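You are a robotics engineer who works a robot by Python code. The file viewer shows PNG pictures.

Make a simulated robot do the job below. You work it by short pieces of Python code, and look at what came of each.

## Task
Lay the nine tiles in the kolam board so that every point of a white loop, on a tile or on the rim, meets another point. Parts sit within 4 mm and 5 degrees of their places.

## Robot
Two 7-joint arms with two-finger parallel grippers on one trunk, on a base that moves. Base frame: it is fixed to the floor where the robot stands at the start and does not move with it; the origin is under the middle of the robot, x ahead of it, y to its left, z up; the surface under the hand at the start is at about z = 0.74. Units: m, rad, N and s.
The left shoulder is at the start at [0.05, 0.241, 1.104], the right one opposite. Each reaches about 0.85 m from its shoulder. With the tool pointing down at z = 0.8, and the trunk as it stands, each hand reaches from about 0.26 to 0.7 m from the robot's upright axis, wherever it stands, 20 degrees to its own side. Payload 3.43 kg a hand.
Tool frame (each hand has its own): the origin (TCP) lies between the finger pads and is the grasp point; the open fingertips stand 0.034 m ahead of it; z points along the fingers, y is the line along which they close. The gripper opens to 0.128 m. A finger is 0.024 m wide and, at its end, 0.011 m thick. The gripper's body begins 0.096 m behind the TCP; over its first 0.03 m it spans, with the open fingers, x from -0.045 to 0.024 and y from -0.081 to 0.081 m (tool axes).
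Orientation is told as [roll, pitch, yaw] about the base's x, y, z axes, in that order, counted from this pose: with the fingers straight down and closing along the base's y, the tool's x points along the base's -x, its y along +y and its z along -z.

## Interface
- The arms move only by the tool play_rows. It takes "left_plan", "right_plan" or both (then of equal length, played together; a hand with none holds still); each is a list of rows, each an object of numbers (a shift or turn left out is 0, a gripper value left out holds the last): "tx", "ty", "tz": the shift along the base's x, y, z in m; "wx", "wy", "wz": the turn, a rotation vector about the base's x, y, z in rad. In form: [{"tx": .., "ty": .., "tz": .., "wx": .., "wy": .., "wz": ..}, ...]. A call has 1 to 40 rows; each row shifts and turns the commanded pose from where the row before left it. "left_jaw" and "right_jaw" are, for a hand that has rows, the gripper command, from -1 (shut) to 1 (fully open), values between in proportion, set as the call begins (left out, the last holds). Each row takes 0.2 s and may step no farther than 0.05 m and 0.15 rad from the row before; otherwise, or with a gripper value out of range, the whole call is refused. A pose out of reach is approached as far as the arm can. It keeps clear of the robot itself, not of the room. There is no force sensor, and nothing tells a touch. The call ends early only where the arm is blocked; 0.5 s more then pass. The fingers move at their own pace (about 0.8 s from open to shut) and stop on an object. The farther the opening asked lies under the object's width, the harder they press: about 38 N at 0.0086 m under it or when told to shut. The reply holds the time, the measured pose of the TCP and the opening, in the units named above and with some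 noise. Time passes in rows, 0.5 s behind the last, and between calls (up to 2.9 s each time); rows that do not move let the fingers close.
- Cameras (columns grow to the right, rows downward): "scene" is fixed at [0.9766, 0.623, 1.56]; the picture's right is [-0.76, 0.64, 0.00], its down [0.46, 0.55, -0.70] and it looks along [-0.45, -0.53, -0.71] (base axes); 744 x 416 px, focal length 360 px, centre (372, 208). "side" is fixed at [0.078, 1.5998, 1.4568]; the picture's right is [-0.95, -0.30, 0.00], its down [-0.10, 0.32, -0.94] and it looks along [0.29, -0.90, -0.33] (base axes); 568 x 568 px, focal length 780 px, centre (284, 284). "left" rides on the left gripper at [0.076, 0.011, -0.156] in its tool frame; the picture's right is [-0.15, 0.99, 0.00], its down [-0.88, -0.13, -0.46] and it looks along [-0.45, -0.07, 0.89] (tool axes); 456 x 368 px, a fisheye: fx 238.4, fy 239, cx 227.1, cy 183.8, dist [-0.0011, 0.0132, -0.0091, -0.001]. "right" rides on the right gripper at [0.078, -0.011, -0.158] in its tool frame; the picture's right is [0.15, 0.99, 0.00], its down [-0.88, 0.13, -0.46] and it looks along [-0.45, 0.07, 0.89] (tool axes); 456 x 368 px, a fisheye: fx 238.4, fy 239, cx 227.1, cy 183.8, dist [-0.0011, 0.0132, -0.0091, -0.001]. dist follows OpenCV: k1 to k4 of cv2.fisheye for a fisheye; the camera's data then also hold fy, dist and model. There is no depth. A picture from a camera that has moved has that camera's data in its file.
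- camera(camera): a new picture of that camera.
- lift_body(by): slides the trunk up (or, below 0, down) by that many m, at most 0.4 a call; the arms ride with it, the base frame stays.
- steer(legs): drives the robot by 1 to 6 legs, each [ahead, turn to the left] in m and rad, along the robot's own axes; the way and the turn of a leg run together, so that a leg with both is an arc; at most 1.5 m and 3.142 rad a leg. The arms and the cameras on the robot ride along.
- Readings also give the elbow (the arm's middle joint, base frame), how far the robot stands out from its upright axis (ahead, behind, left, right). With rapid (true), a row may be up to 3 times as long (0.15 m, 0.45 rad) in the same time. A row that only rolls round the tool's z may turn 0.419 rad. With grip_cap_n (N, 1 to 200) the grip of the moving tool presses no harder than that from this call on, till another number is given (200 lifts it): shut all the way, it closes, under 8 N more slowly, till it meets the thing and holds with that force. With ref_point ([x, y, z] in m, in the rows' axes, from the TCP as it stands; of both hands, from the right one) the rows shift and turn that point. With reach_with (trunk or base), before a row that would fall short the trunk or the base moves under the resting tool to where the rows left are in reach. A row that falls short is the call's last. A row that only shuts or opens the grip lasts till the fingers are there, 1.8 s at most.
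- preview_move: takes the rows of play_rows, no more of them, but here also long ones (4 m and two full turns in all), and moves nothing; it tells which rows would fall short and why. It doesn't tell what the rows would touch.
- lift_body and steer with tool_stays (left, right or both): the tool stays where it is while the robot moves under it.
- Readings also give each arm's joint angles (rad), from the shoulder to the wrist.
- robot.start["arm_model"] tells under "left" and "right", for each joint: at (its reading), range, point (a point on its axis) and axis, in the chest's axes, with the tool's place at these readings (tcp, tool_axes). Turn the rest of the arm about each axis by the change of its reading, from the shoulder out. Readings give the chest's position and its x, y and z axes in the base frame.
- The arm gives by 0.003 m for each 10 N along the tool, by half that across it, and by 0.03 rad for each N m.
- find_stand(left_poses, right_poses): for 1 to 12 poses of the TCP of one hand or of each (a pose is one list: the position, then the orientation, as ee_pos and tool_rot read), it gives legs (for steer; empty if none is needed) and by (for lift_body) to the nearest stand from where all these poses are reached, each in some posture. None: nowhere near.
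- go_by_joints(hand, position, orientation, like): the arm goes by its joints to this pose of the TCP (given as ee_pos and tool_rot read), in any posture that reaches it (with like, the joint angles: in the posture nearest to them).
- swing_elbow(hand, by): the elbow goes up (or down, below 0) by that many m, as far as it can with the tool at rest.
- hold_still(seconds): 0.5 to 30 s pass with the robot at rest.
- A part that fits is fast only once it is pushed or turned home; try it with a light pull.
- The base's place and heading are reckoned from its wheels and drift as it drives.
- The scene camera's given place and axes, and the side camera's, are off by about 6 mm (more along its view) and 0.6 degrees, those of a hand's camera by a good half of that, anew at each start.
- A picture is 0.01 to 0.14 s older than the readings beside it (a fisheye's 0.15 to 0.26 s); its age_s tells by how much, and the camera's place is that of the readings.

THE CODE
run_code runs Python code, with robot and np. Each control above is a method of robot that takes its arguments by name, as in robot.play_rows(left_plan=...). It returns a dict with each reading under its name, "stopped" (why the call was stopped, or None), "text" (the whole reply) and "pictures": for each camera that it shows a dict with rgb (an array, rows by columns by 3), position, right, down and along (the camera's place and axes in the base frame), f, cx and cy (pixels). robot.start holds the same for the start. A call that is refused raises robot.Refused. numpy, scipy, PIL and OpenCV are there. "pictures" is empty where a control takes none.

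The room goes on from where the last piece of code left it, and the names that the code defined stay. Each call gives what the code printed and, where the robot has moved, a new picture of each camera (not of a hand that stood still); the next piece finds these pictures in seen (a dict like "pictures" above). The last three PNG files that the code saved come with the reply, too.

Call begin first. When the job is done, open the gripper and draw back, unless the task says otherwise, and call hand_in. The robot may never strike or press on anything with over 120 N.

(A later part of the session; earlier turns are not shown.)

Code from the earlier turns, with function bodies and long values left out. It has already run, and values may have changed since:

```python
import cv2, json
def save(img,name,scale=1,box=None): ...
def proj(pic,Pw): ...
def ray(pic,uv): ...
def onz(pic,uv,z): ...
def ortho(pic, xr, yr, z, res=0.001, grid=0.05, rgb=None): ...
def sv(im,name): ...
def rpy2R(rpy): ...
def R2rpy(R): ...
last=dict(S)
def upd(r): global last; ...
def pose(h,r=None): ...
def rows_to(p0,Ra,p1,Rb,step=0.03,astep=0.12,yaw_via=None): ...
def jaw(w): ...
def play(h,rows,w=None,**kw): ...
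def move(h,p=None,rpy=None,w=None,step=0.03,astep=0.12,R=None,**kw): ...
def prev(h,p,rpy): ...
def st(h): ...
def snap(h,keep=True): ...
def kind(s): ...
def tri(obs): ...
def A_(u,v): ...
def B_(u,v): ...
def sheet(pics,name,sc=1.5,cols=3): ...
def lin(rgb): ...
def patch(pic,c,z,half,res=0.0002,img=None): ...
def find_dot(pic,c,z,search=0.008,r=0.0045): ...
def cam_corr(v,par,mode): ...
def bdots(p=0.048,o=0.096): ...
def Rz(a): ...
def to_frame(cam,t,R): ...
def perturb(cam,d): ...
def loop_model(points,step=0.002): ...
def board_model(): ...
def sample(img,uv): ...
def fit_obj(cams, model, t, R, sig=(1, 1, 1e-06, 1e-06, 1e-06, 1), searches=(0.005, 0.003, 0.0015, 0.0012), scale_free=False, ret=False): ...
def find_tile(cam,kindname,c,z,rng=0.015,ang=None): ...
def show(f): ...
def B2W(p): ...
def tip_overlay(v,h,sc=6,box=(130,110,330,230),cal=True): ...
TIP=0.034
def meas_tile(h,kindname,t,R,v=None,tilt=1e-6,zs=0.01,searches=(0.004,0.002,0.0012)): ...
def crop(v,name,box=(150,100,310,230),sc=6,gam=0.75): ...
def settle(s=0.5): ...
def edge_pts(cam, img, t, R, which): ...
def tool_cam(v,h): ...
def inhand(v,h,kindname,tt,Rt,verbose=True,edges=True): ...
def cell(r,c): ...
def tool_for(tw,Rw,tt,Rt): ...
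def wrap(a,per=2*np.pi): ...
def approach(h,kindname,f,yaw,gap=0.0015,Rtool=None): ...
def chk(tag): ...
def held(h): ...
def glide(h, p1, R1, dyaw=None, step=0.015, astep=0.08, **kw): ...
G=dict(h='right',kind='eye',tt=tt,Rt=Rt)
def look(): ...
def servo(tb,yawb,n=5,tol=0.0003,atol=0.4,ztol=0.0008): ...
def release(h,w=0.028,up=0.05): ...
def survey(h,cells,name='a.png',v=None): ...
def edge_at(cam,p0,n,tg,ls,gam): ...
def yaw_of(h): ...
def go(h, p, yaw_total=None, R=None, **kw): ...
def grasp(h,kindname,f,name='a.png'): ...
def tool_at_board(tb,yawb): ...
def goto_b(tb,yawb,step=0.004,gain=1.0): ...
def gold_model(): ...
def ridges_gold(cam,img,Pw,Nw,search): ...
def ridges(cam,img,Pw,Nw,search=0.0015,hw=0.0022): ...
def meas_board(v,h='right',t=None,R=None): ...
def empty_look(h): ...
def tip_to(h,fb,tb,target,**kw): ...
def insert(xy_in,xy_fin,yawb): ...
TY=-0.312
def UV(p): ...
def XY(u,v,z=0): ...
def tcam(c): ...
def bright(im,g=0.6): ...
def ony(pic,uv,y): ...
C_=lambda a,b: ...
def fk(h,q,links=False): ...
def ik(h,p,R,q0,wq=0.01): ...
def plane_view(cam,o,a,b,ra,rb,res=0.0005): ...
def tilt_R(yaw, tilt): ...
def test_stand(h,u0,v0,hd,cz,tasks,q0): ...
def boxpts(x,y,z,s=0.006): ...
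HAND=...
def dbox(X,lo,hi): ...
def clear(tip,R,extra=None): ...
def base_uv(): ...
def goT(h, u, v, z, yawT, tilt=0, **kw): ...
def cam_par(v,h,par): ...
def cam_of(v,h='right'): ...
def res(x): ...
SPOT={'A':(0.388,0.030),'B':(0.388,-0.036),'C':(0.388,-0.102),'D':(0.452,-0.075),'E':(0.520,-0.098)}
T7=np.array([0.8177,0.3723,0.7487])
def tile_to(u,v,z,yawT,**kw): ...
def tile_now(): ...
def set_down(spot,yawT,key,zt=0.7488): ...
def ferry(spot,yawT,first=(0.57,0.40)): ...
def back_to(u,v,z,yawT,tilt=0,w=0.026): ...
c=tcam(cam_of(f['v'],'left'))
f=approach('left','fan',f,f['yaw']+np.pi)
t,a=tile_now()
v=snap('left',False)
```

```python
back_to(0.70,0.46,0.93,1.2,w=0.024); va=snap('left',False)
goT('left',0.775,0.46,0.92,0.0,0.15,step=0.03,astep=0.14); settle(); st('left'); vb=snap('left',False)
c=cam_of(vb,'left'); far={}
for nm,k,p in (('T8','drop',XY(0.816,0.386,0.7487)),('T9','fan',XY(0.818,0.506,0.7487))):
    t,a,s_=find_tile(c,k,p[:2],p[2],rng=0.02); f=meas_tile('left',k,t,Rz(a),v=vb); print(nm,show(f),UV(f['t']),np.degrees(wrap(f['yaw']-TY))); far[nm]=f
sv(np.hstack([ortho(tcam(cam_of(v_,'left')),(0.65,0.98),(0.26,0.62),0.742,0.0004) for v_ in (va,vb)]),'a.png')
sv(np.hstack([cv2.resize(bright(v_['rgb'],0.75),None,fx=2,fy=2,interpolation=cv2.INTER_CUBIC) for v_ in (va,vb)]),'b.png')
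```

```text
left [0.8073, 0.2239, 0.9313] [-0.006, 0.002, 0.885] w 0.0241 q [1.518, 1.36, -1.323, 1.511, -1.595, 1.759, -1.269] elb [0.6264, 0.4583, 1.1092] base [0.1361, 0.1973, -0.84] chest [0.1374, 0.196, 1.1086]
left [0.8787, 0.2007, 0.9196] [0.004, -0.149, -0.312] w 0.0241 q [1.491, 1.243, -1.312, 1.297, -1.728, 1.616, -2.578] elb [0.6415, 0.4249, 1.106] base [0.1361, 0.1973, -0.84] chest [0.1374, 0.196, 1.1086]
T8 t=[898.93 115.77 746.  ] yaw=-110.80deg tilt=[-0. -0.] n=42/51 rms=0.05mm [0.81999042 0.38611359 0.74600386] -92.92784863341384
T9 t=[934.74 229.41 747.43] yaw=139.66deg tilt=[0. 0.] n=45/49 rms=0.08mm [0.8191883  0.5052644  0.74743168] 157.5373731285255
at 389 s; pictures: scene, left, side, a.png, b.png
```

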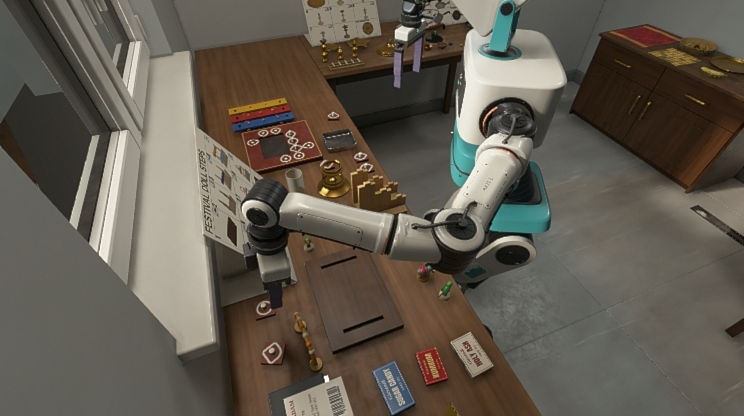

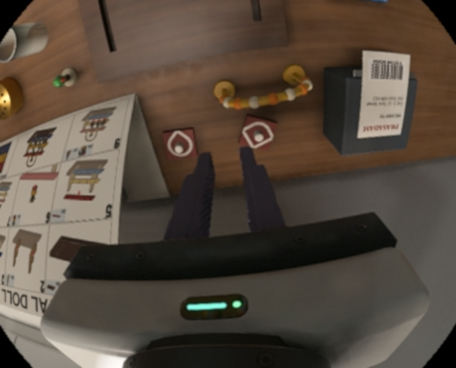

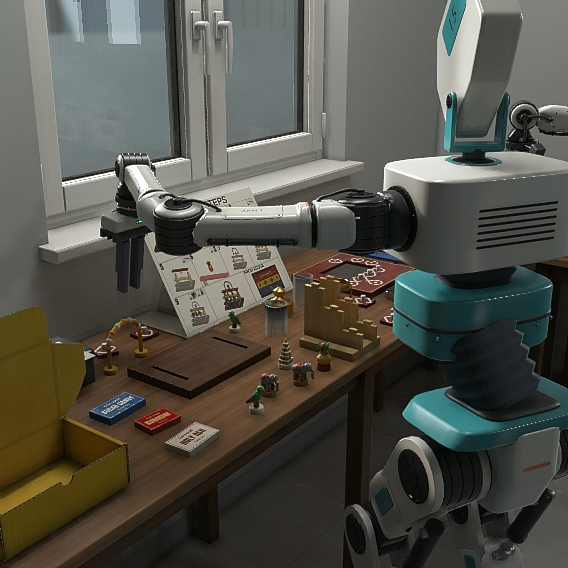

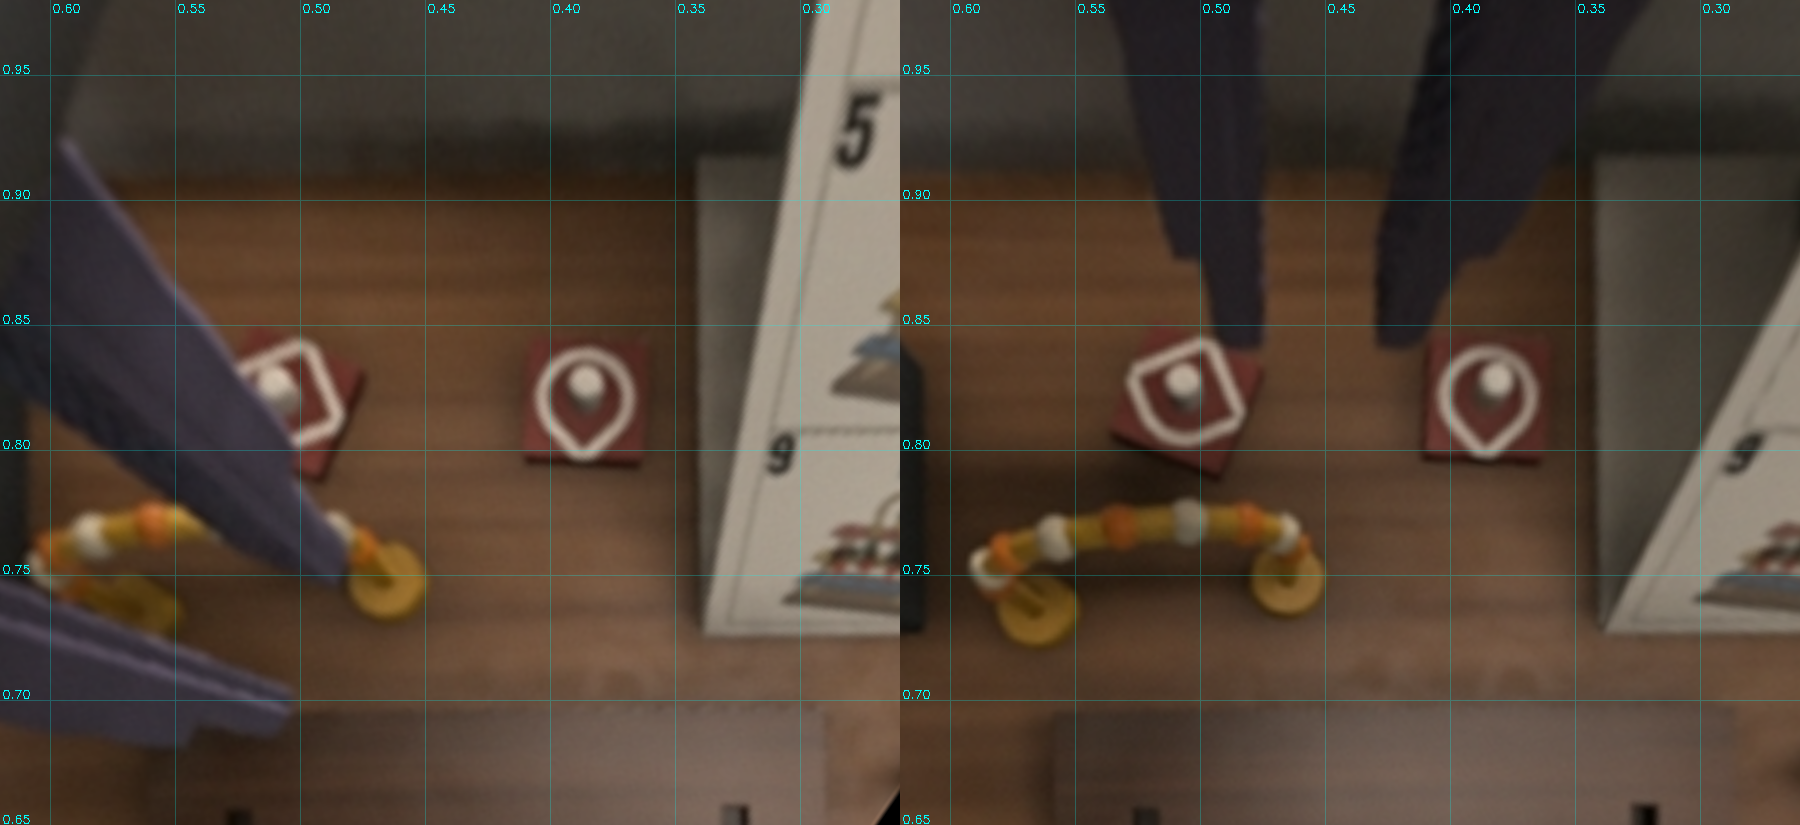

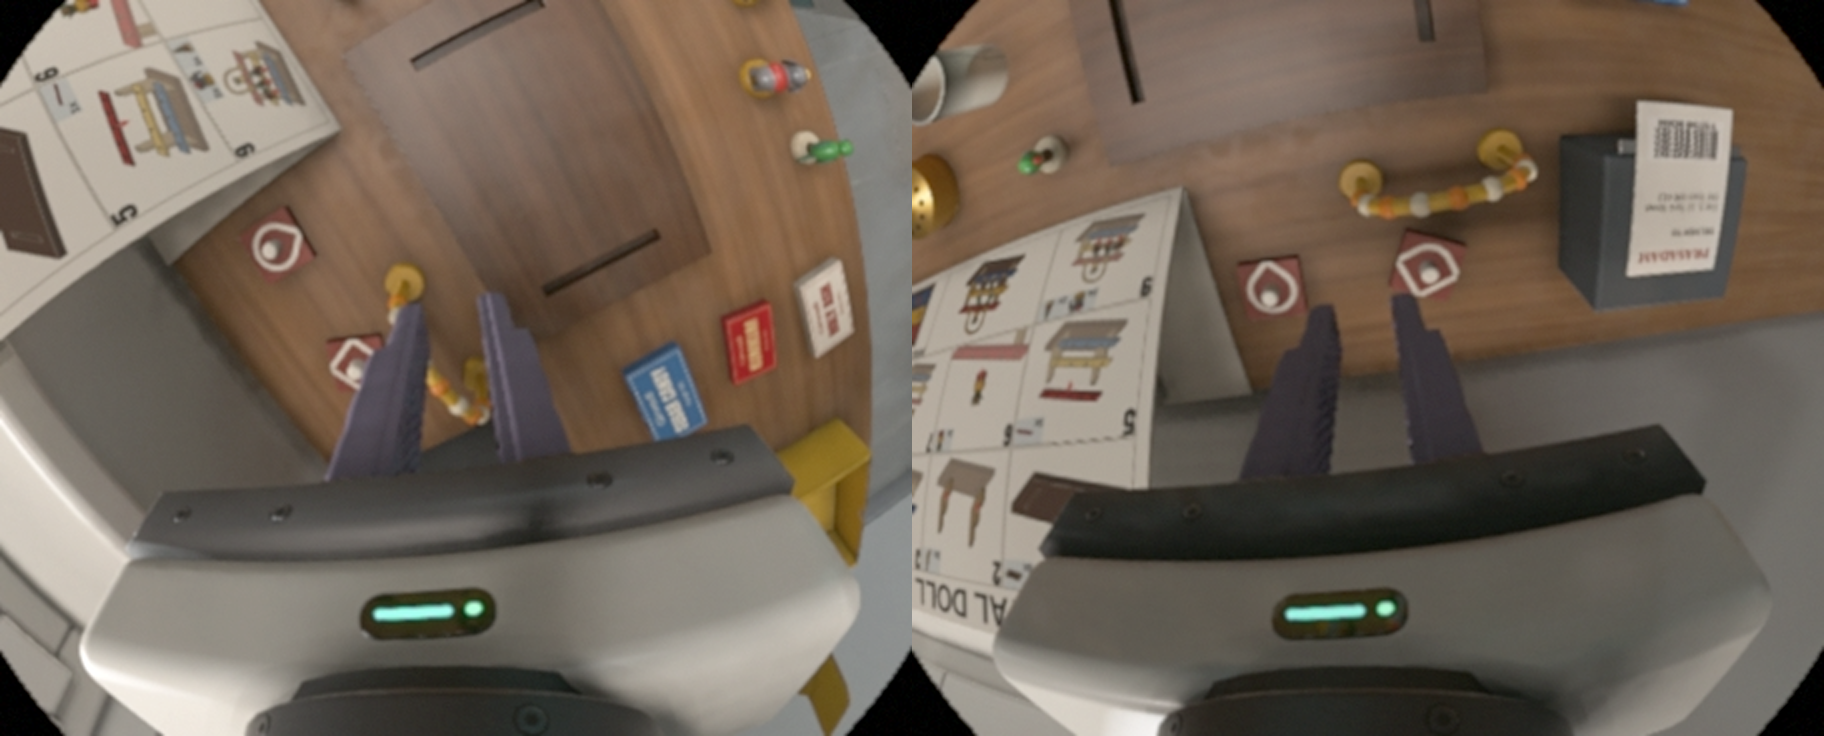

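```python
OFF=np.array([0.002,0.008,0])
def clear_now():
    p,R=pose('left'); return clear(UV(p+R[:,2]*TIP)-OFF,Rz(-TY)@R)
def tilt_target(t,yawT,tilt,gap,x0):
    R=Rz(TY)@tilt_R(yawT,tilt); hx=R[:,0].copy(); hx[2]=0; hx/=np.linalg.norm(hx)
    tip=np.array(t)-hx*x0+[0,0,gap+0.012*np.sin(tilt)]
    return tip-R[:,2]*TIP,R
def approach_t(kindname,f,yawT,tilt,x0,gap=0.001,stages=(0.028,0.007)):
    h='left'; f0=f
    for g_,stp in zip(list(stages)+[gap],(0.015,0.008,0.004)):
        p,R=tilt_target(f['t'],yawT,tilt,g_,x0); go(h,p,None,R=R,step=stp); settle()
        g=meas_tile(h,kindname,f['t'],f0['R'],zs=0.01 if g_>0.02 else 0.001)
        if g is not None: f=g
        if g_>0.02: f0=f
        p,R=pose(h); low=(p+R@np.array([0.012,0,TIP]))[2]-f['t'][2]
        print(show(g),np.round(f['tt']*1000,1),'low corner %.1f'%(low*1000),clear_now())
    f['R0']=f0['R']; f['low']=low; return f
f=far['T9']; tT=UV(f['t'])
for z in (0.13,0.10,0.06,0.03,0.0): print(z,clear(tT+[0,0,z+0.002]-OFF,tilt_R(0,0.08)))
p,R=tilt_target(f['t'],0,0.08,0.135,0.003); go('left',p,None,R=R,step=0.02); st('left')
p,R=tilt_target(f['t'],0,0.08,0.07,0.003); go('left',p,None,R=R,step=0.015); settle(); st('left'); print(clear_now())
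f=meas_tile('left','fan',f['t'],f['R']); print(show(f),UV(f['t']))
```

```text
0.13 {'card': 0.104, 'sill': 0.046, 'wall': 0.082, 'arch': 0.068, 'box': 0.09}
0.1 {'card': 0.099, 'sill': 0.026, 'wall': 0.082, 'arch': 0.057, 'box': 0.069}
0.06 {'card': 0.096, 'sill': 0.024, 'wall': 0.082, 'arch': 0.052, 'box': 0.056}
0.03 {'card': 0.096, 'sill': 0.026, 'wall': 0.082, 'arch': 0.049, 'box': 0.056}
0.0 {'card': 0.096, 'sill': 0.029, 'wall': 0.082, 'arch': 0.047, 'box': 0.056}
left [0.9353, 0.2284, 0.917] [-0.006, -0.079, -0.31] w 0.0241 q [1.541, 1.075, -1.314, 0.808, -1.756, 1.649, -2.899] elb [0.6547, 0.376, 1.1106] base [0.1361, 0.1973, -0.84] chest [0.1375, 0.196, 1.1086]
left [0.935, 0.2301, 0.8519] [0.005, -0.085, -0.313] w 0.0241 q [1.395, 1.089, -1.321, 0.836, -1.719, 1.506, -2.878] elb [0.652, 0.3808, 1.0855] base [0.1361, 0.1973, -0.84] chest [0.1374, 0.196, 1.1086]
{'card': 0.097, 'sill': 0.022, 'wall': 0.08, 'arch': 0.055, 'box': 0.056}
t=[934.98 228.6  747.9 ] yaw=139.65deg tilt=[ 0. -0.] n=49/49 rms=0.06mm [0.81966912 0.50456983 0.74790241]
at 393 s; pictures: scene, left, side
```

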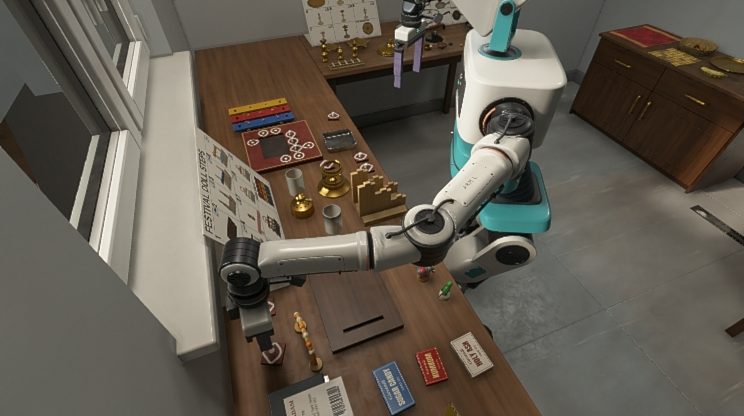

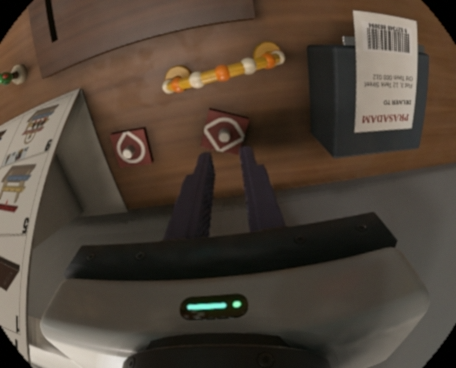

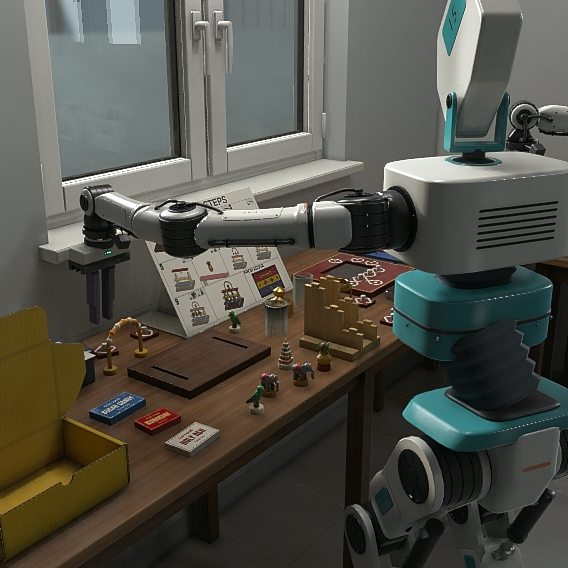

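```python
f=approach_t('fan',f,0.0,0.08,0.003); st('left')
assert abs(f['tt'][0]-0.003)<0.003 and abs(f['tt'][1])<0.002 and f['low']<0.0022
grasp('left','fan',f)
```

```text
t=[935.62 228.4  749.61] yaw=139.73deg tilt=[ 0. -0.] n=42/49 rms=0.15mm [ 5.8  0.3 62.4] low corner 27.9 {'card': 0.096, 'sill': 0.021, 'wall': 0.077, 'arch': 0.054, 'box': 0.057}
t=[935.63 227.21 749.67] yaw=139.77deg tilt=[ 0. -0.] n=21/49 rms=0.05mm [ 3.1  0.3 41.5] low corner 6.8 {'card': 0.094, 'sill': 0.024, 'wall': 0.078, 'arch': 0.052, 'box': 0.058}
t=[935.76 229.29 748.92] yaw=139.66deg tilt=[ 0. -0.] n=21/49 rms=0.07mm [ 2.6  0.2 35.3] low corner 0.5 {'card': 0.096, 'sill': 0.025, 'wall': 0.079, 'arch': 0.051, 'box': 0.056}
left [0.9355, 0.2291, 0.7843] [0.003, -0.08, -0.315] w 0.0241 q [1.258, 1.044, -1.325, 0.763, -1.679, 1.363, -2.909] elb [0.6511, 0.3716, 1.059] base [0.1361, 0.1973, -0.84] chest [0.1374, 0.196, 1.1086]
inhand t [ 2.71  0.11 35.18] yaw 157.70 edge off 0.10 [(0, 31, 0.04, 0.12), (1, 15, 0.0, 0.09)]
inhand t [ 2.69  0.04 35.19] yaw 157.64 edge off 0.08 [(0, 30, 0.03, 0.11), (1, 12, 0.01, 0.13)]
left [0.9358, 0.2283, 0.7891] [0.003, -0.08, -0.315] w 0.0112 q [1.265, 1.044, -1.325, 0.763, -1.681, 1.37, -2.909] elb [0.6503, 0.3725, 1.0602] base [0.1361, 0.1973, -0.84] chest [0.1375, 0.196, 1.1086]
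at 403 s; pictures: scene, left, side, a.png
```

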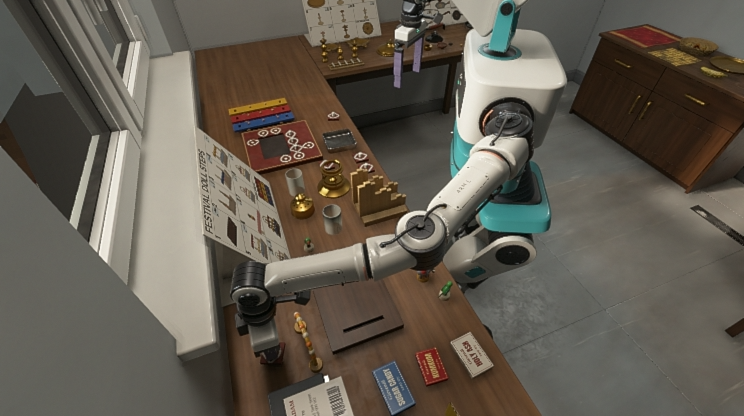

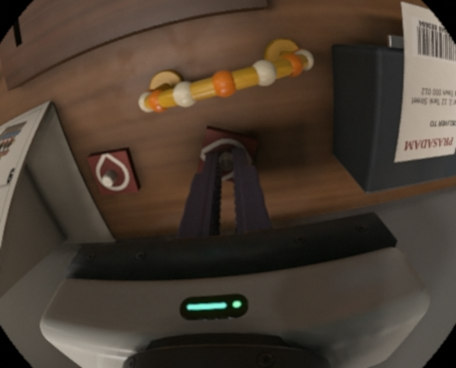

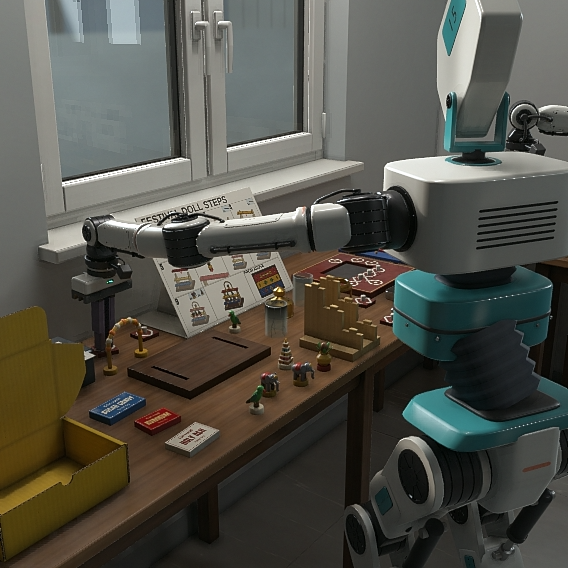

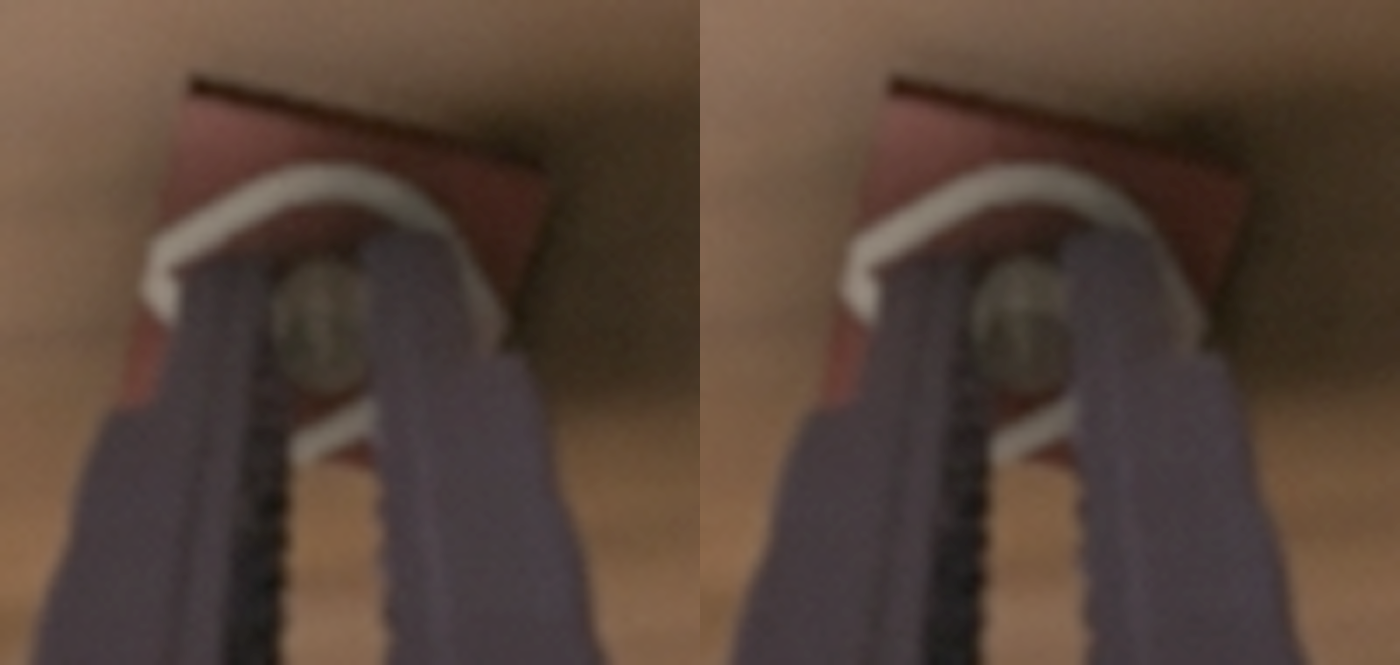

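```python
t,a=tile_now(); print(t,a)
tile_to(0.812,0.505,0.80,a,step=0.01)
tile_to(0.810,0.505,0.885,a,step=0.015); print(clear_now())
tile_to(0.65,0.47,0.885,a+0.3,step=0.02)
ferry(SPOT['A'],-np.pi/2,first=(0.57,0.42))
v=snap('left',False); inhand(v,'left',G['kind'],G['tt'],G['Rt'])
set_down(SPOT['A'],-np.pi/2,'A'); st('left')
```

```text
[0.82065662 0.50475196 0.75381243] 2.7506770300203716
{'card': 0.108, 'sill': 0.055, 'wall': 0.088, 'arch': 0.069, 'box': 0.096}
left [0.3857, -0.0851, 0.814] [0.007, -0.082, 1.651] w 0.0112 q [1.52, 0.197, -1.691, 1.71, -1.573, 1.496, 0.86] elb [0.5873, 0.1226, 1.0857] base [0.1361, 0.1973, -0.84] chest [0.1363, 0.1966, 1.1069]
inhand t [ 2.73  0.06 35.18] yaw 157.93 edge off 0.40 [(0, 33, -0.03, 0.06), (1, 38, 0.01, 0.15)]
down [0.39392144 0.03625825 0.74881358] -1.5751858355176576
lies at t=[390.43 -86.59 747.39] yaw=-106.99deg tilt=[-0.  0.] n=49/49 rms=0.06mm [0.39815893 0.03743894 0.74739097]
left [0.3858, -0.0865, 0.8539] [0.006, -0.081, 1.642] w 0.0284 q [1.581, 0.201, -1.63, 1.723, -1.504, 1.56, 0.857] elb [0.5877, 0.1204, 1.107] base [0.1361, 0.1973, -0.84] chest [0.1362, 0.1966, 1.1069]
at 430 s; pictures: scene, left, side
```

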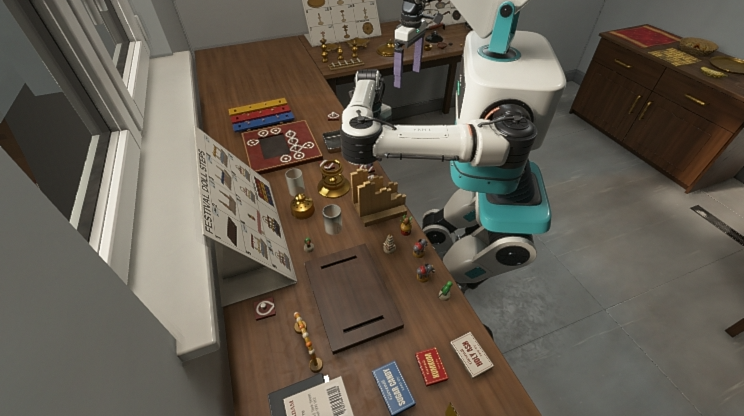

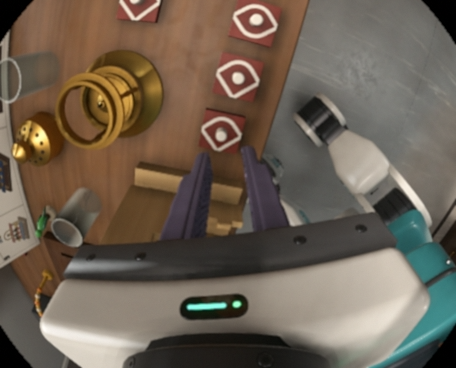

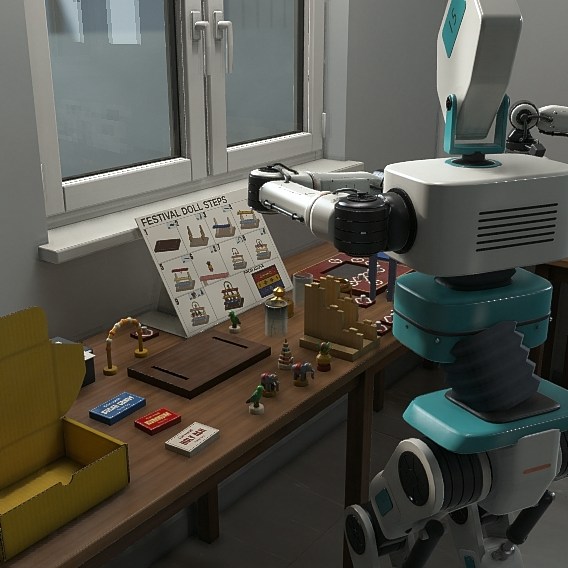

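```python
FING=boxpts((-.012,.012),(-.028,.028),(-.096,.034),0.004)
BODY=HAND[HAND[:,2]<-0.0935]
def clear2(tip,R):
    global HAND
    H0=HAND; HAND=FING; a=clear(tip,R); HAND=BODY; b=clear(tip,R); HAND=H0
    return 'fing card %.3f arch %.3f | body card %.3f sill %.3f arch %.3f'%(a['card'],a['arch'],b['card'],b['sill'],b['arch'])
f=far['T8']; tT=UV(f['t']); tT[2]=0.7487
for yaw,tilt in ((-0.35,0.26),(-0.42,0.26),(-0.42,0.30),(-0.42,0.2)):
    print(yaw,tilt)
    for z in (0.14,0.07,0.028,0.001):
        p,R=tilt_target(XY(*tT),yaw,tilt,z,0.005); tip=UV(p+R[:,2]*TIP)
        print('  ',z,clear2(tip-OFF,Rz(-TY)@R),end='')
        test_stand('left',0.069,0.2296,-0.528,1.107,{'':(tip,yaw,tilt)},[1.4,1.1,-1.35,1.2,-1.7,1.3,-2.8])
back_to(0.72,0.42,0.93,-0.2,0.2,w=0.022)
```

```text
-0.35 0.26
   0.14 fing card 0.012 arch 0.113 | body card 0.064 sill 0.061 arch 0.176           err 0.000 0.00 [ 1.53  1.09 -1.34  1.19 -1.73  1.49 -2.88] elbow [0.51 0.56 1.1 ]
   0.07 fing card 0.012 arch 0.086 | body card 0.029 sill 0.038 arch 0.112           err 0.000 0.00 [ 1.39  1.1  -1.38  1.2  -1.73  1.32 -2.87] elbow [0.5  0.57 1.08]
   0.028 fing card 0.012 arch 0.076 | body card 0.018 sill 0.041 arch 0.078           err 0.000 0.00 [ 1.32  1.09 -1.4   1.17 -1.73  1.23 -2.87] elbow [0.5  0.56 1.07]
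   0.001 fing card 0.012 arch 0.069 | body card 0.006 sill 0.048 arch 0.059           err 0.000 0.00 [ 1.27  1.07 -1.41  1.15 -1.73  1.17 -2.87] elbow [0.5  0.56 1.06]
-0.42 0.26
   0.14 fing card 0.012 arch 0.115 | body card 0.065 sill 0.059 arch 0.178           err 0.000 0.00 [ 1.52  1.1  -1.34  1.18 -1.71  1.48 -2.96] elbow [0.51 0.56 1.1 ]
   0.07 fing card 0.012 arch 0.088 | body card 0.030 sill 0.035 arch 0.114           err 0.000 0.00 [ 1.39  1.1  -1.37  1.19 -1.71  1.32 -2.95] elbow [0.5  0.57 1.08]
   0.028 fing card 0.012 arch 0.077 | body card 0.021 sill 0.040 arch 0.081           err 0.000 0.00 [ 1.31  1.09 -1.39  1.16 -1.71  1.22 -2.96] elbow [0.5  0.56 1.07]
   0.001 fing card 0.012 arch 0.071 | body card 0.009 sill 0.046 arch 0.063           err 0.000 0.00 [ 1.27  1.07 -1.4   1.14 -1.71  1.16 -2.96] elbow [0.5  0.56 1.06]
-0.42 0.3
   0.14 fing card 0.012 arch 0.115 | body card 0.070 sill 0.062 arch 0.174           err 0.000 0.00 [ 1.51  1.13 -1.33  1.24 -1.72  1.44 -2.94] elbow [0.5  0.57 1.1 ]
   0.07 fing card 0.012 arch 0.087 | body card 0.035 sill 0.040 arch 0.110           err 0.000 0.00 [ 1.38  1.14 -1.37  1.25 -1.72  1.28 -2.93] elbow [0.5  0.58 1.08]
   0.028 fing card 0.012 arch 0.075 | body card 0.024 sill 0.045 arch 0.076           err 0.000 0.00 [ 1.3   1.13 -1.39  1.22 -1.72  1.18 -2.93] elbow [0.5  0.57 1.07]
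   0.001 fing card 0.012 arch 0.068 | body card 0.013 sill 0.053 arch 0.058           err 0.000 0.00 [ 1.25  1.11 -1.4   1.2  -1.72  1.11 -2.93] elbow [0.5  0.57 1.06]
-0.42 0.2
   0.14 fing card 0.012 arch 0.114 | body card 0.057 sill 0.054 arch 0.182           err 0.000 0.01 [ 1.69  1.05 -1.6   1.09 -1.59  1.46 -2.98] elbow [0.51 0.55 1.13]
   0.07 fing card 0.012 arch 0.088 | body card 0.022 sill 0.028 arch 0.120           err 0.000 0.00 [ 1.52  1.05 -1.57  1.1  -1.61  1.33 -2.98] elbow [0.51 0.55 1.1 ]
   0.028 fing card 0.012 arch 0.080 | body card 0.014 sill 0.032 arch 0.088           err 0.000 0.01 [ 1.46  1.04 -1.6   1.08 -1.6   1.23 -2.98] elbow [0.51 0.55 1.09]
   0.001 fing card 0.012 arch 0.075 | body card 0.002 sill 0.037 arch 0.070           err 0.000 0.01 [ 1.41  1.02 -1.63  1.05 -1.59  1.16 -2.98] elbow [0.51 0.54 1.08]
left [0.8162, 0.1806, 0.931] [-0.002, -0.202, -0.51] w 0.0224 q [1.504, 1.361, -1.309, 1.642, -1.682, 1.6, -2.548] elb [0.6286, 0.4606, 1.1039] base [0.1361, 0.1973, -0.84] chest [0.1367, 0.1961, 1.1033]
at 438 s; pictures: scene, left, side
```

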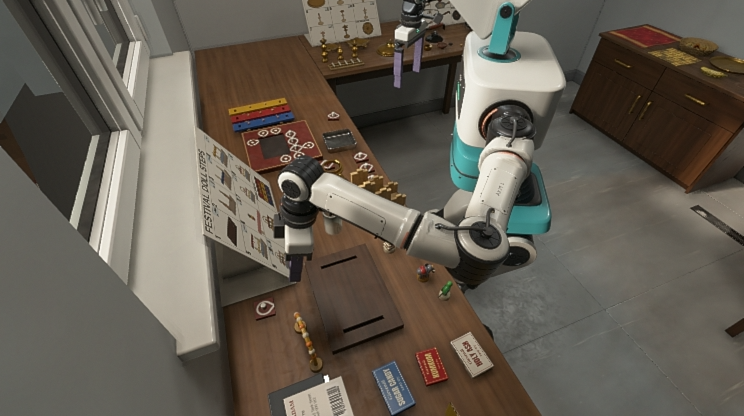

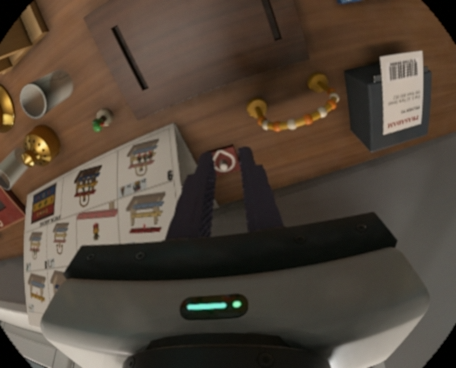

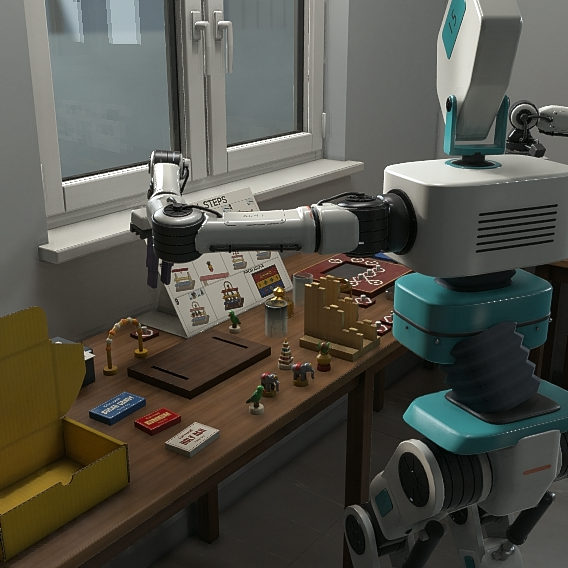

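```python
YW,TI=-0.45,0.38
for z in (0.14,0.07,0.028,0.001):
    p,R=tilt_target(XY(*tT),YW,TI,z,0.0065); tip=UV(p+R[:,2]*TIP); print('  ',z,clear2(tip-OFF,Rz(-TY)@R),end='')
    test_stand('left',0.069,0.2296,-0.528,1.105,{'':(tip,YW,TI)},last['left_joint angles'])
p,R=tilt_target(XY(*(tT+[-0.01,0.012,0])),YW,TI,0.13,0.0065); go('left',p,None,R=R,step=0.02); st('left')
p,R=tilt_target(XY(*(tT+[0,0.004,0])),YW,TI,0.05,0.0065); go('left',p,None,R=R,step=0.015); settle(); st('left'); print(clear_now())
f=meas_tile('left','drop',XY(*tT),f['R']); print(show(f),UV(f['t']))
save(robot.camera(camera='scene')['pictures']['scene']['rgb'],'a.png',6,(180,190,350,370))
```

```text
0.14 fing card 0.011 arch 0.117 | body card 0.079 sill 0.065 arch 0.168           err 0.000 0.00 [ 1.47  1.2  -1.31  1.34 -1.72  1.36 -2.94] elbow [0.49 0.59 1.1 ]
   0.07 fing card 0.011 arch 0.088 | body card 0.044 sill 0.046 arch 0.104           err 0.000 0.00 [ 1.34  1.21 -1.35  1.34 -1.73  1.18 -2.92] elbow [0.49 0.59 1.08]
   0.028 fing card 0.011 arch 0.073 | body card 0.031 sill 0.052 arch 0.069           err 0.000 0.00 [ 1.27  1.19 -1.38  1.31 -1.74  1.08 -2.92] elbow [0.49 0.59 1.07]
   0.001 fing card 0.011 arch 0.063 | body card 0.022 sill 0.061 arch 0.051           err 0.000 0.00 [ 1.22  1.17 -1.39  1.29 -1.74  1.02 -2.92] elbow [0.49 0.59 1.06]
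left [0.8887, 0.1343, 0.915] [0.0, -0.374, -0.767] w 0.0224 q [1.438, 1.248, -1.295, 1.391, -1.716, 1.346, -2.936] elb [0.6408, 0.427, 1.0913] base [0.1361, 0.1973, -0.84] chest [0.1367, 0.1961, 1.1033]
left [0.8941, 0.1244, 0.8328] [0.001, -0.384, -0.767] w 0.0224 q [1.318, 1.21, -1.391, 1.339, -1.726, 1.121, -2.927] elb [0.6434, 0.4166, 1.0759] base [0.1361, 0.1973, -0.84] chest [0.1356, 0.1962, 1.1045]
{'card': 0.012, 'sill': 0.048, 'wall': 0.089, 'arch': 0.076, 'box': 0.154}
t=[898.28 115.62 748.67] yaw=-110.60deg tilt=[0. 0.] n=43/51 rms=0.06mm [0.81942324 0.38577741 0.74867064]
at 443 s; pictures: scene, left, side, a.png
```

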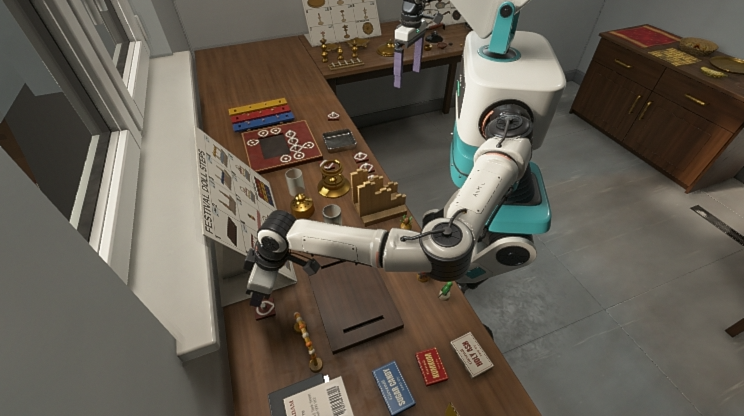

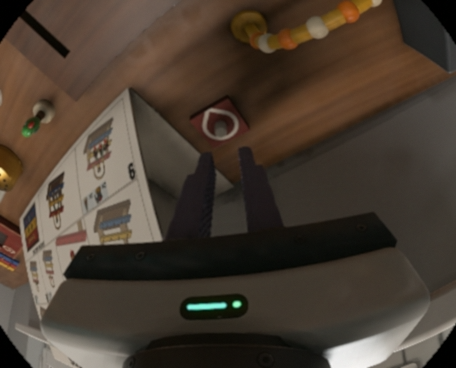

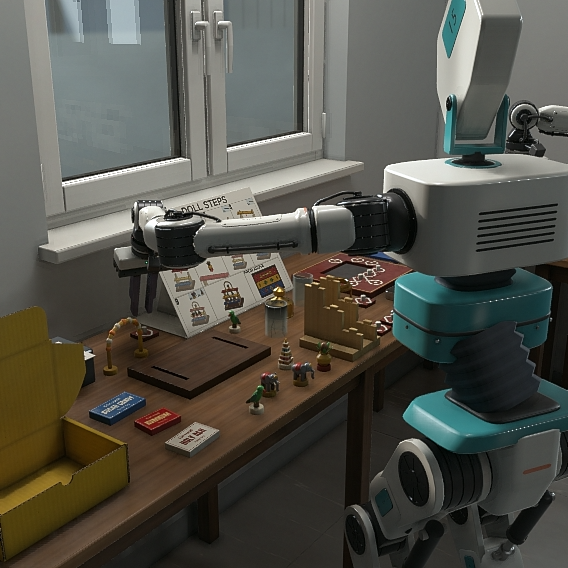

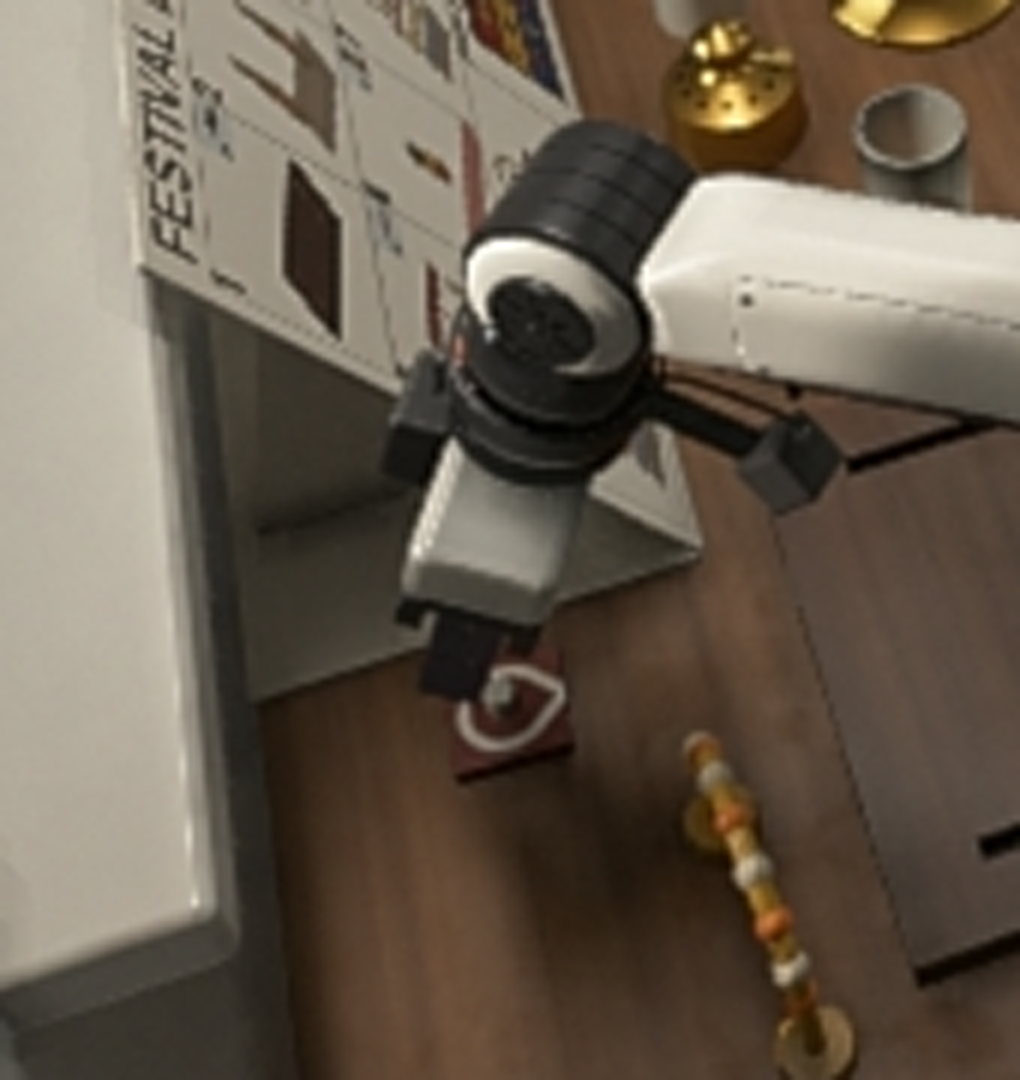

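```python
f=approach_t('drop',f,YW,TI,0.006,stages=(0.022,0.007)); st('left')
assert abs(f['tt'][0]-0.0056)<0.003 and abs(f['tt'][1])<0.002 and f['low']<0.0025
grasp('left','drop',f)
```

```text
t=[899.19 114.06 749.26] yaw=-109.85deg tilt=[0. 0.] n=41/51 rms=0.05mm [15.7 -0.2 56.4] low corner 22.2 {'card': 0.006, 'sill': 0.054, 'wall': 0.087, 'arch': 0.066, 'box': 0.143}
t=[899.01 115.99 749.34] yaw=-110.24deg tilt=[0. 0.] n=23/51 rms=0.07mm [ 9.9  0.2 42.3] low corner 6.9 {'card': 0.008, 'sill': 0.058, 'wall': 0.088, 'arch': 0.055, 'box': 0.134}
t=[899.31 115.31 748.69] yaw=-110.81deg tilt=[0. 0.] n=11/51 rms=0.38mm [ 7.5 -0.  37.8] low corner 1.9 {'card': 0.008, 'sill': 0.061, 'wall': 0.088, 'arch': 0.051, 'box': 0.13}
left [0.8941, 0.1202, 0.7866] [0.003, -0.383, -0.764] w 0.0224 q [1.23, 1.175, -1.414, 1.297, -1.742, 1.009, -2.913] elb [0.6447, 0.4126, 1.0634] base [0.1361, 0.1973, -0.84] chest [0.1356, 0.1962, 1.1045]
inhand t [ 7.36 -0.28 38.02] yaw -68.65 edge off 0.30 [(0, 19, 0.03, 0.16), (4, 14, 0.0, 0.18)]
inhand t [ 7.41 -0.24 38.  ] yaw -68.43 edge off 0.20 [(0, 18, 0.04, 0.19), (4, 14, 0.01, 0.19)]
left [0.8932, 0.1194, 0.7897] [0.003, -0.383, -0.764] w 0.0115 q [1.237, 1.178, -1.41, 1.304, -1.744, 1.019, -2.911] elb [0.6438, 0.4118, 1.0596] base [0.1361, 0.1973, -0.84] chest [0.1357, 0.1962, 1.1045]
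at 453 s; pictures: scene, left, side, a.png
```

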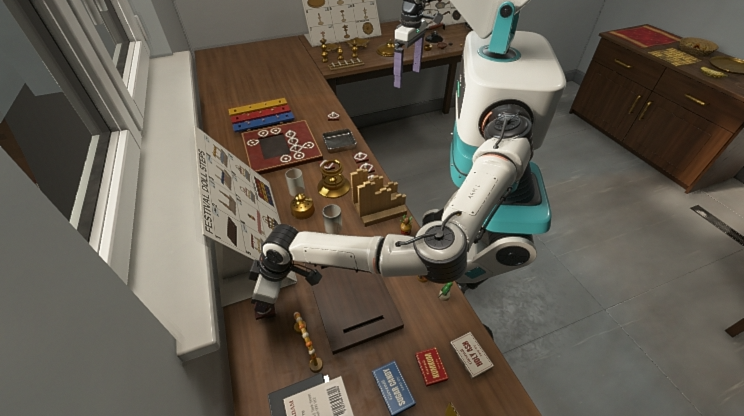

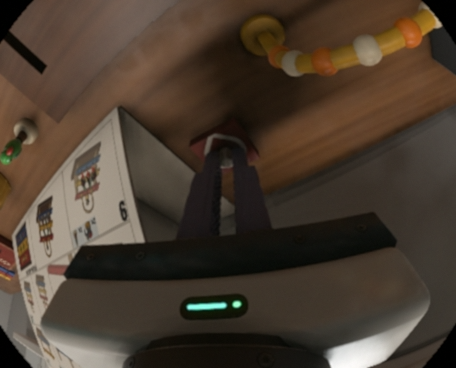

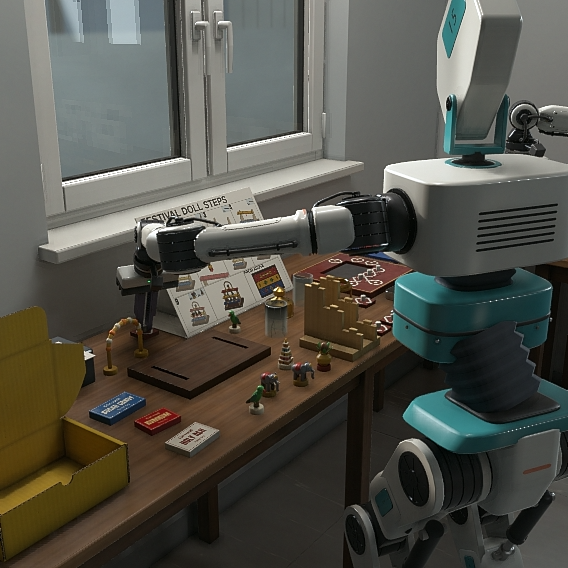

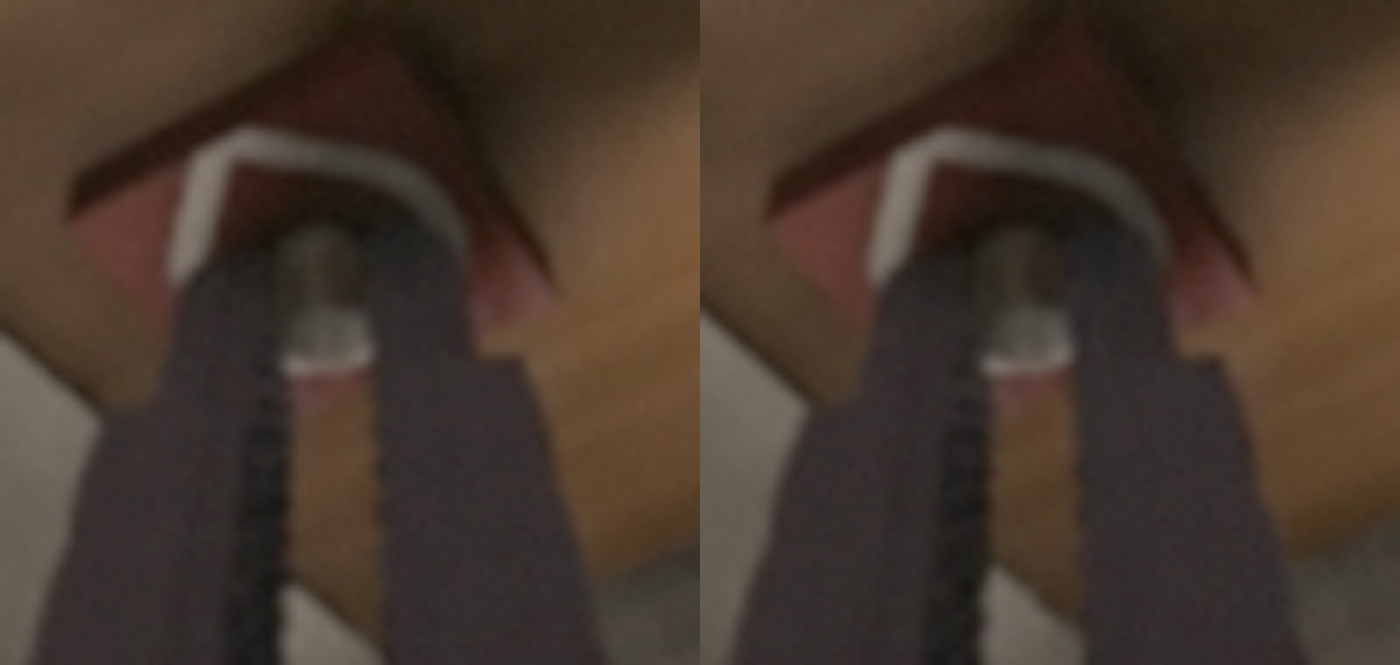

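```python
t,a=tile_now(); print(t,a)
for u_ in (0.80,0.77,0.738):
    p,R=tool_for(XY(u_,0.394,0.753),Rz(TY+a),G['tt'],G['Rt']); print(clear2(UV(p+R[:,2]*TIP)-OFF,Rz(-TY)@R))
print('upright',clear2(np.array([0.738,0.394,0.75])-OFF,tilt_R(0,0)))
tile_to(0.738,0.394,0.7535,a,step=0.01); settle(); t,a=tile_now(); print(t,a)
p,R=pose('left'); move('left',p+[0,0,0.7492-t[2]],step=0.002); settle(); print(tile_now())
release('left',w=0.024,up=0.05); print(clear_now())
goT('left',0.738,0.394,0.845,0.0,0.0,step=0.015,astep=0.08); settle(); st('left'); print(clear_now())
f=meas_tile('left','drop',XY(0.738,0.394,0.7487),Rz(TY+a)); print(show(f),UV(f['t']))
```

```text
[0.81999192 0.38443932 0.75168437] -1.6237976983662958
fing card 0.020 arch 0.045 | body card 0.042 sill 0.079 arch 0.038
fing card 0.020 arch 0.031 | body card 0.059 sill 0.108 arch 0.031
fing card 0.020 arch 0.034 | body card 0.083 sill 0.138 arch 0.044
upright fing card 0.024 arch 0.037 | body card 0.035 sill 0.095 arch 0.048
[0.7374954  0.39385623 0.75424464] -1.621844206764693
(array([0.73883398, 0.3949184 , 0.74874464]), np.float64(-1.621844206764693))
{'card': 0.029, 'sill': 0.128, 'wall': 0.169, 'arch': 0.032, 'box': 0.152}
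left [0.8233, 0.1473, 0.8446] [0.004, -0.001, -0.317] w 0.0242 q [1.36, 1.127, -1.353, 1.326, -1.667, 1.578, -2.431] elb [0.6507, 0.3931, 1.0817] base [0.1361, 0.1973, -0.84] chest [0.1362, 0.1969, 1.1087]
{'card': 0.023, 'sill': 0.095, 'wall': 0.153, 'arch': 0.037, 'box': 0.168}
t=[823.54 149.34 747.75] yaw=-110.81deg tilt=[-0. -0.] n=47/51 rms=0.07mm [0.7379407  0.39492401 0.74775058]
at 464 s; pictures: scene, left, side
```

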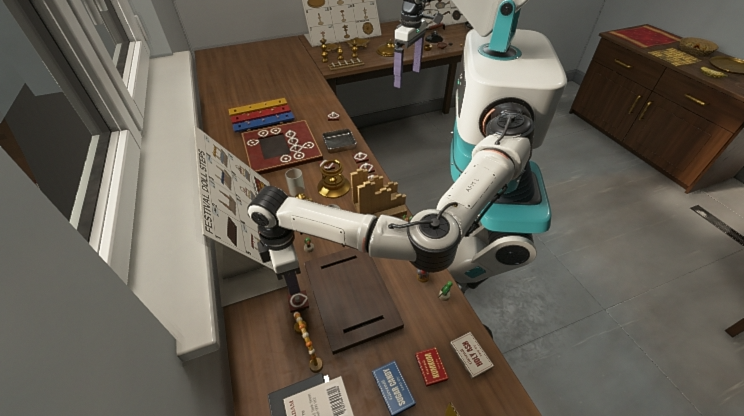

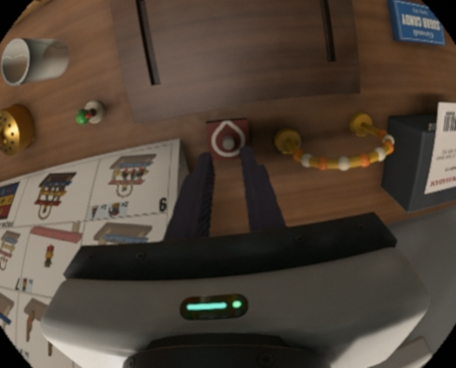

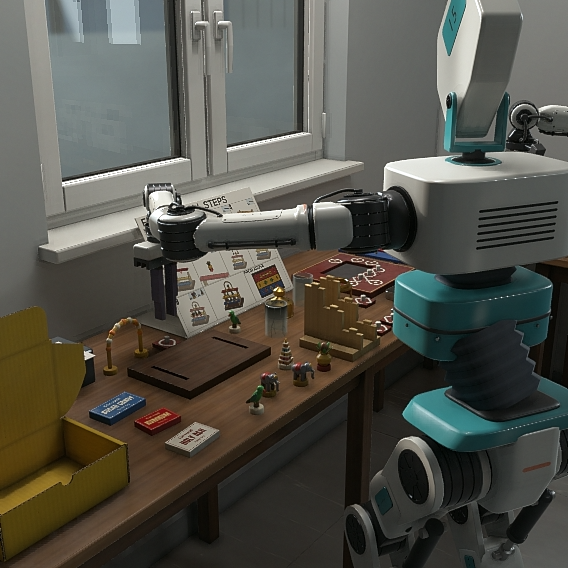

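```python
f=approach('left','drop',f,f['yaw']+np.pi/2); st('left')
assert abs(f['tt'][0])<0.003 and abs(f['tt'][1])<0.002 and f['tt'][2]<0.0368
grasp('left','drop',f)
t,a=tile_now(); print(t,a)
tile_to(t[0],t[1],0.785,a,step=0.008)
tile_to(0.64,0.40,0.795,a,step=0.015)
ferry(SPOT['D'],0.0,first=(0.58,0.39))
v=snap('left',False); inhand(v,'left',G['kind'],G['tt'],G['Rt'])
```

```text
t=[823.2  149.74 748.16] yaw=-110.73deg tilt=[-0. -0.] n=35/51 rms=0.10mm [-0.8  0.6 63.3]
t=[824.33 150.05 748.1 ] yaw=-111.33deg tilt=[-0. -0.] n=16/51 rms=0.08mm [ 0.3  0.  40.7]
t=[823.44 149.55 748.7 ] yaw=-111.32deg tilt=[-0. -0.] n=11/51 rms=0.05mm [-0.6 -0.2 37. ]
left [0.823, 0.1498, 0.7857] [0.003, 0.002, -0.366] w 0.0242 q [1.248, 1.108, -1.379, 1.288, -1.682, 1.442, -2.494] elb [0.6488, 0.393, 1.0626] base [0.1361, 0.1973, -0.84] chest [0.1362, 0.1969, 1.1087]
Traceback (most recent call last):
  File "code66", line 3, in <module>
    assert abs(f['tt'][0])<0.003 and abs(f['tt'][1])<0.002 and f['tt'][2]<0.0368
           ^^^^^^^^^^^^^^^^^^^^^^^^^^^^^^^^^^^^^^^^^^^^^^^^^^^^^^^^^^^^^^^^^^^^^
AssertionError
at 469 s; pictures: scene, left, side
```

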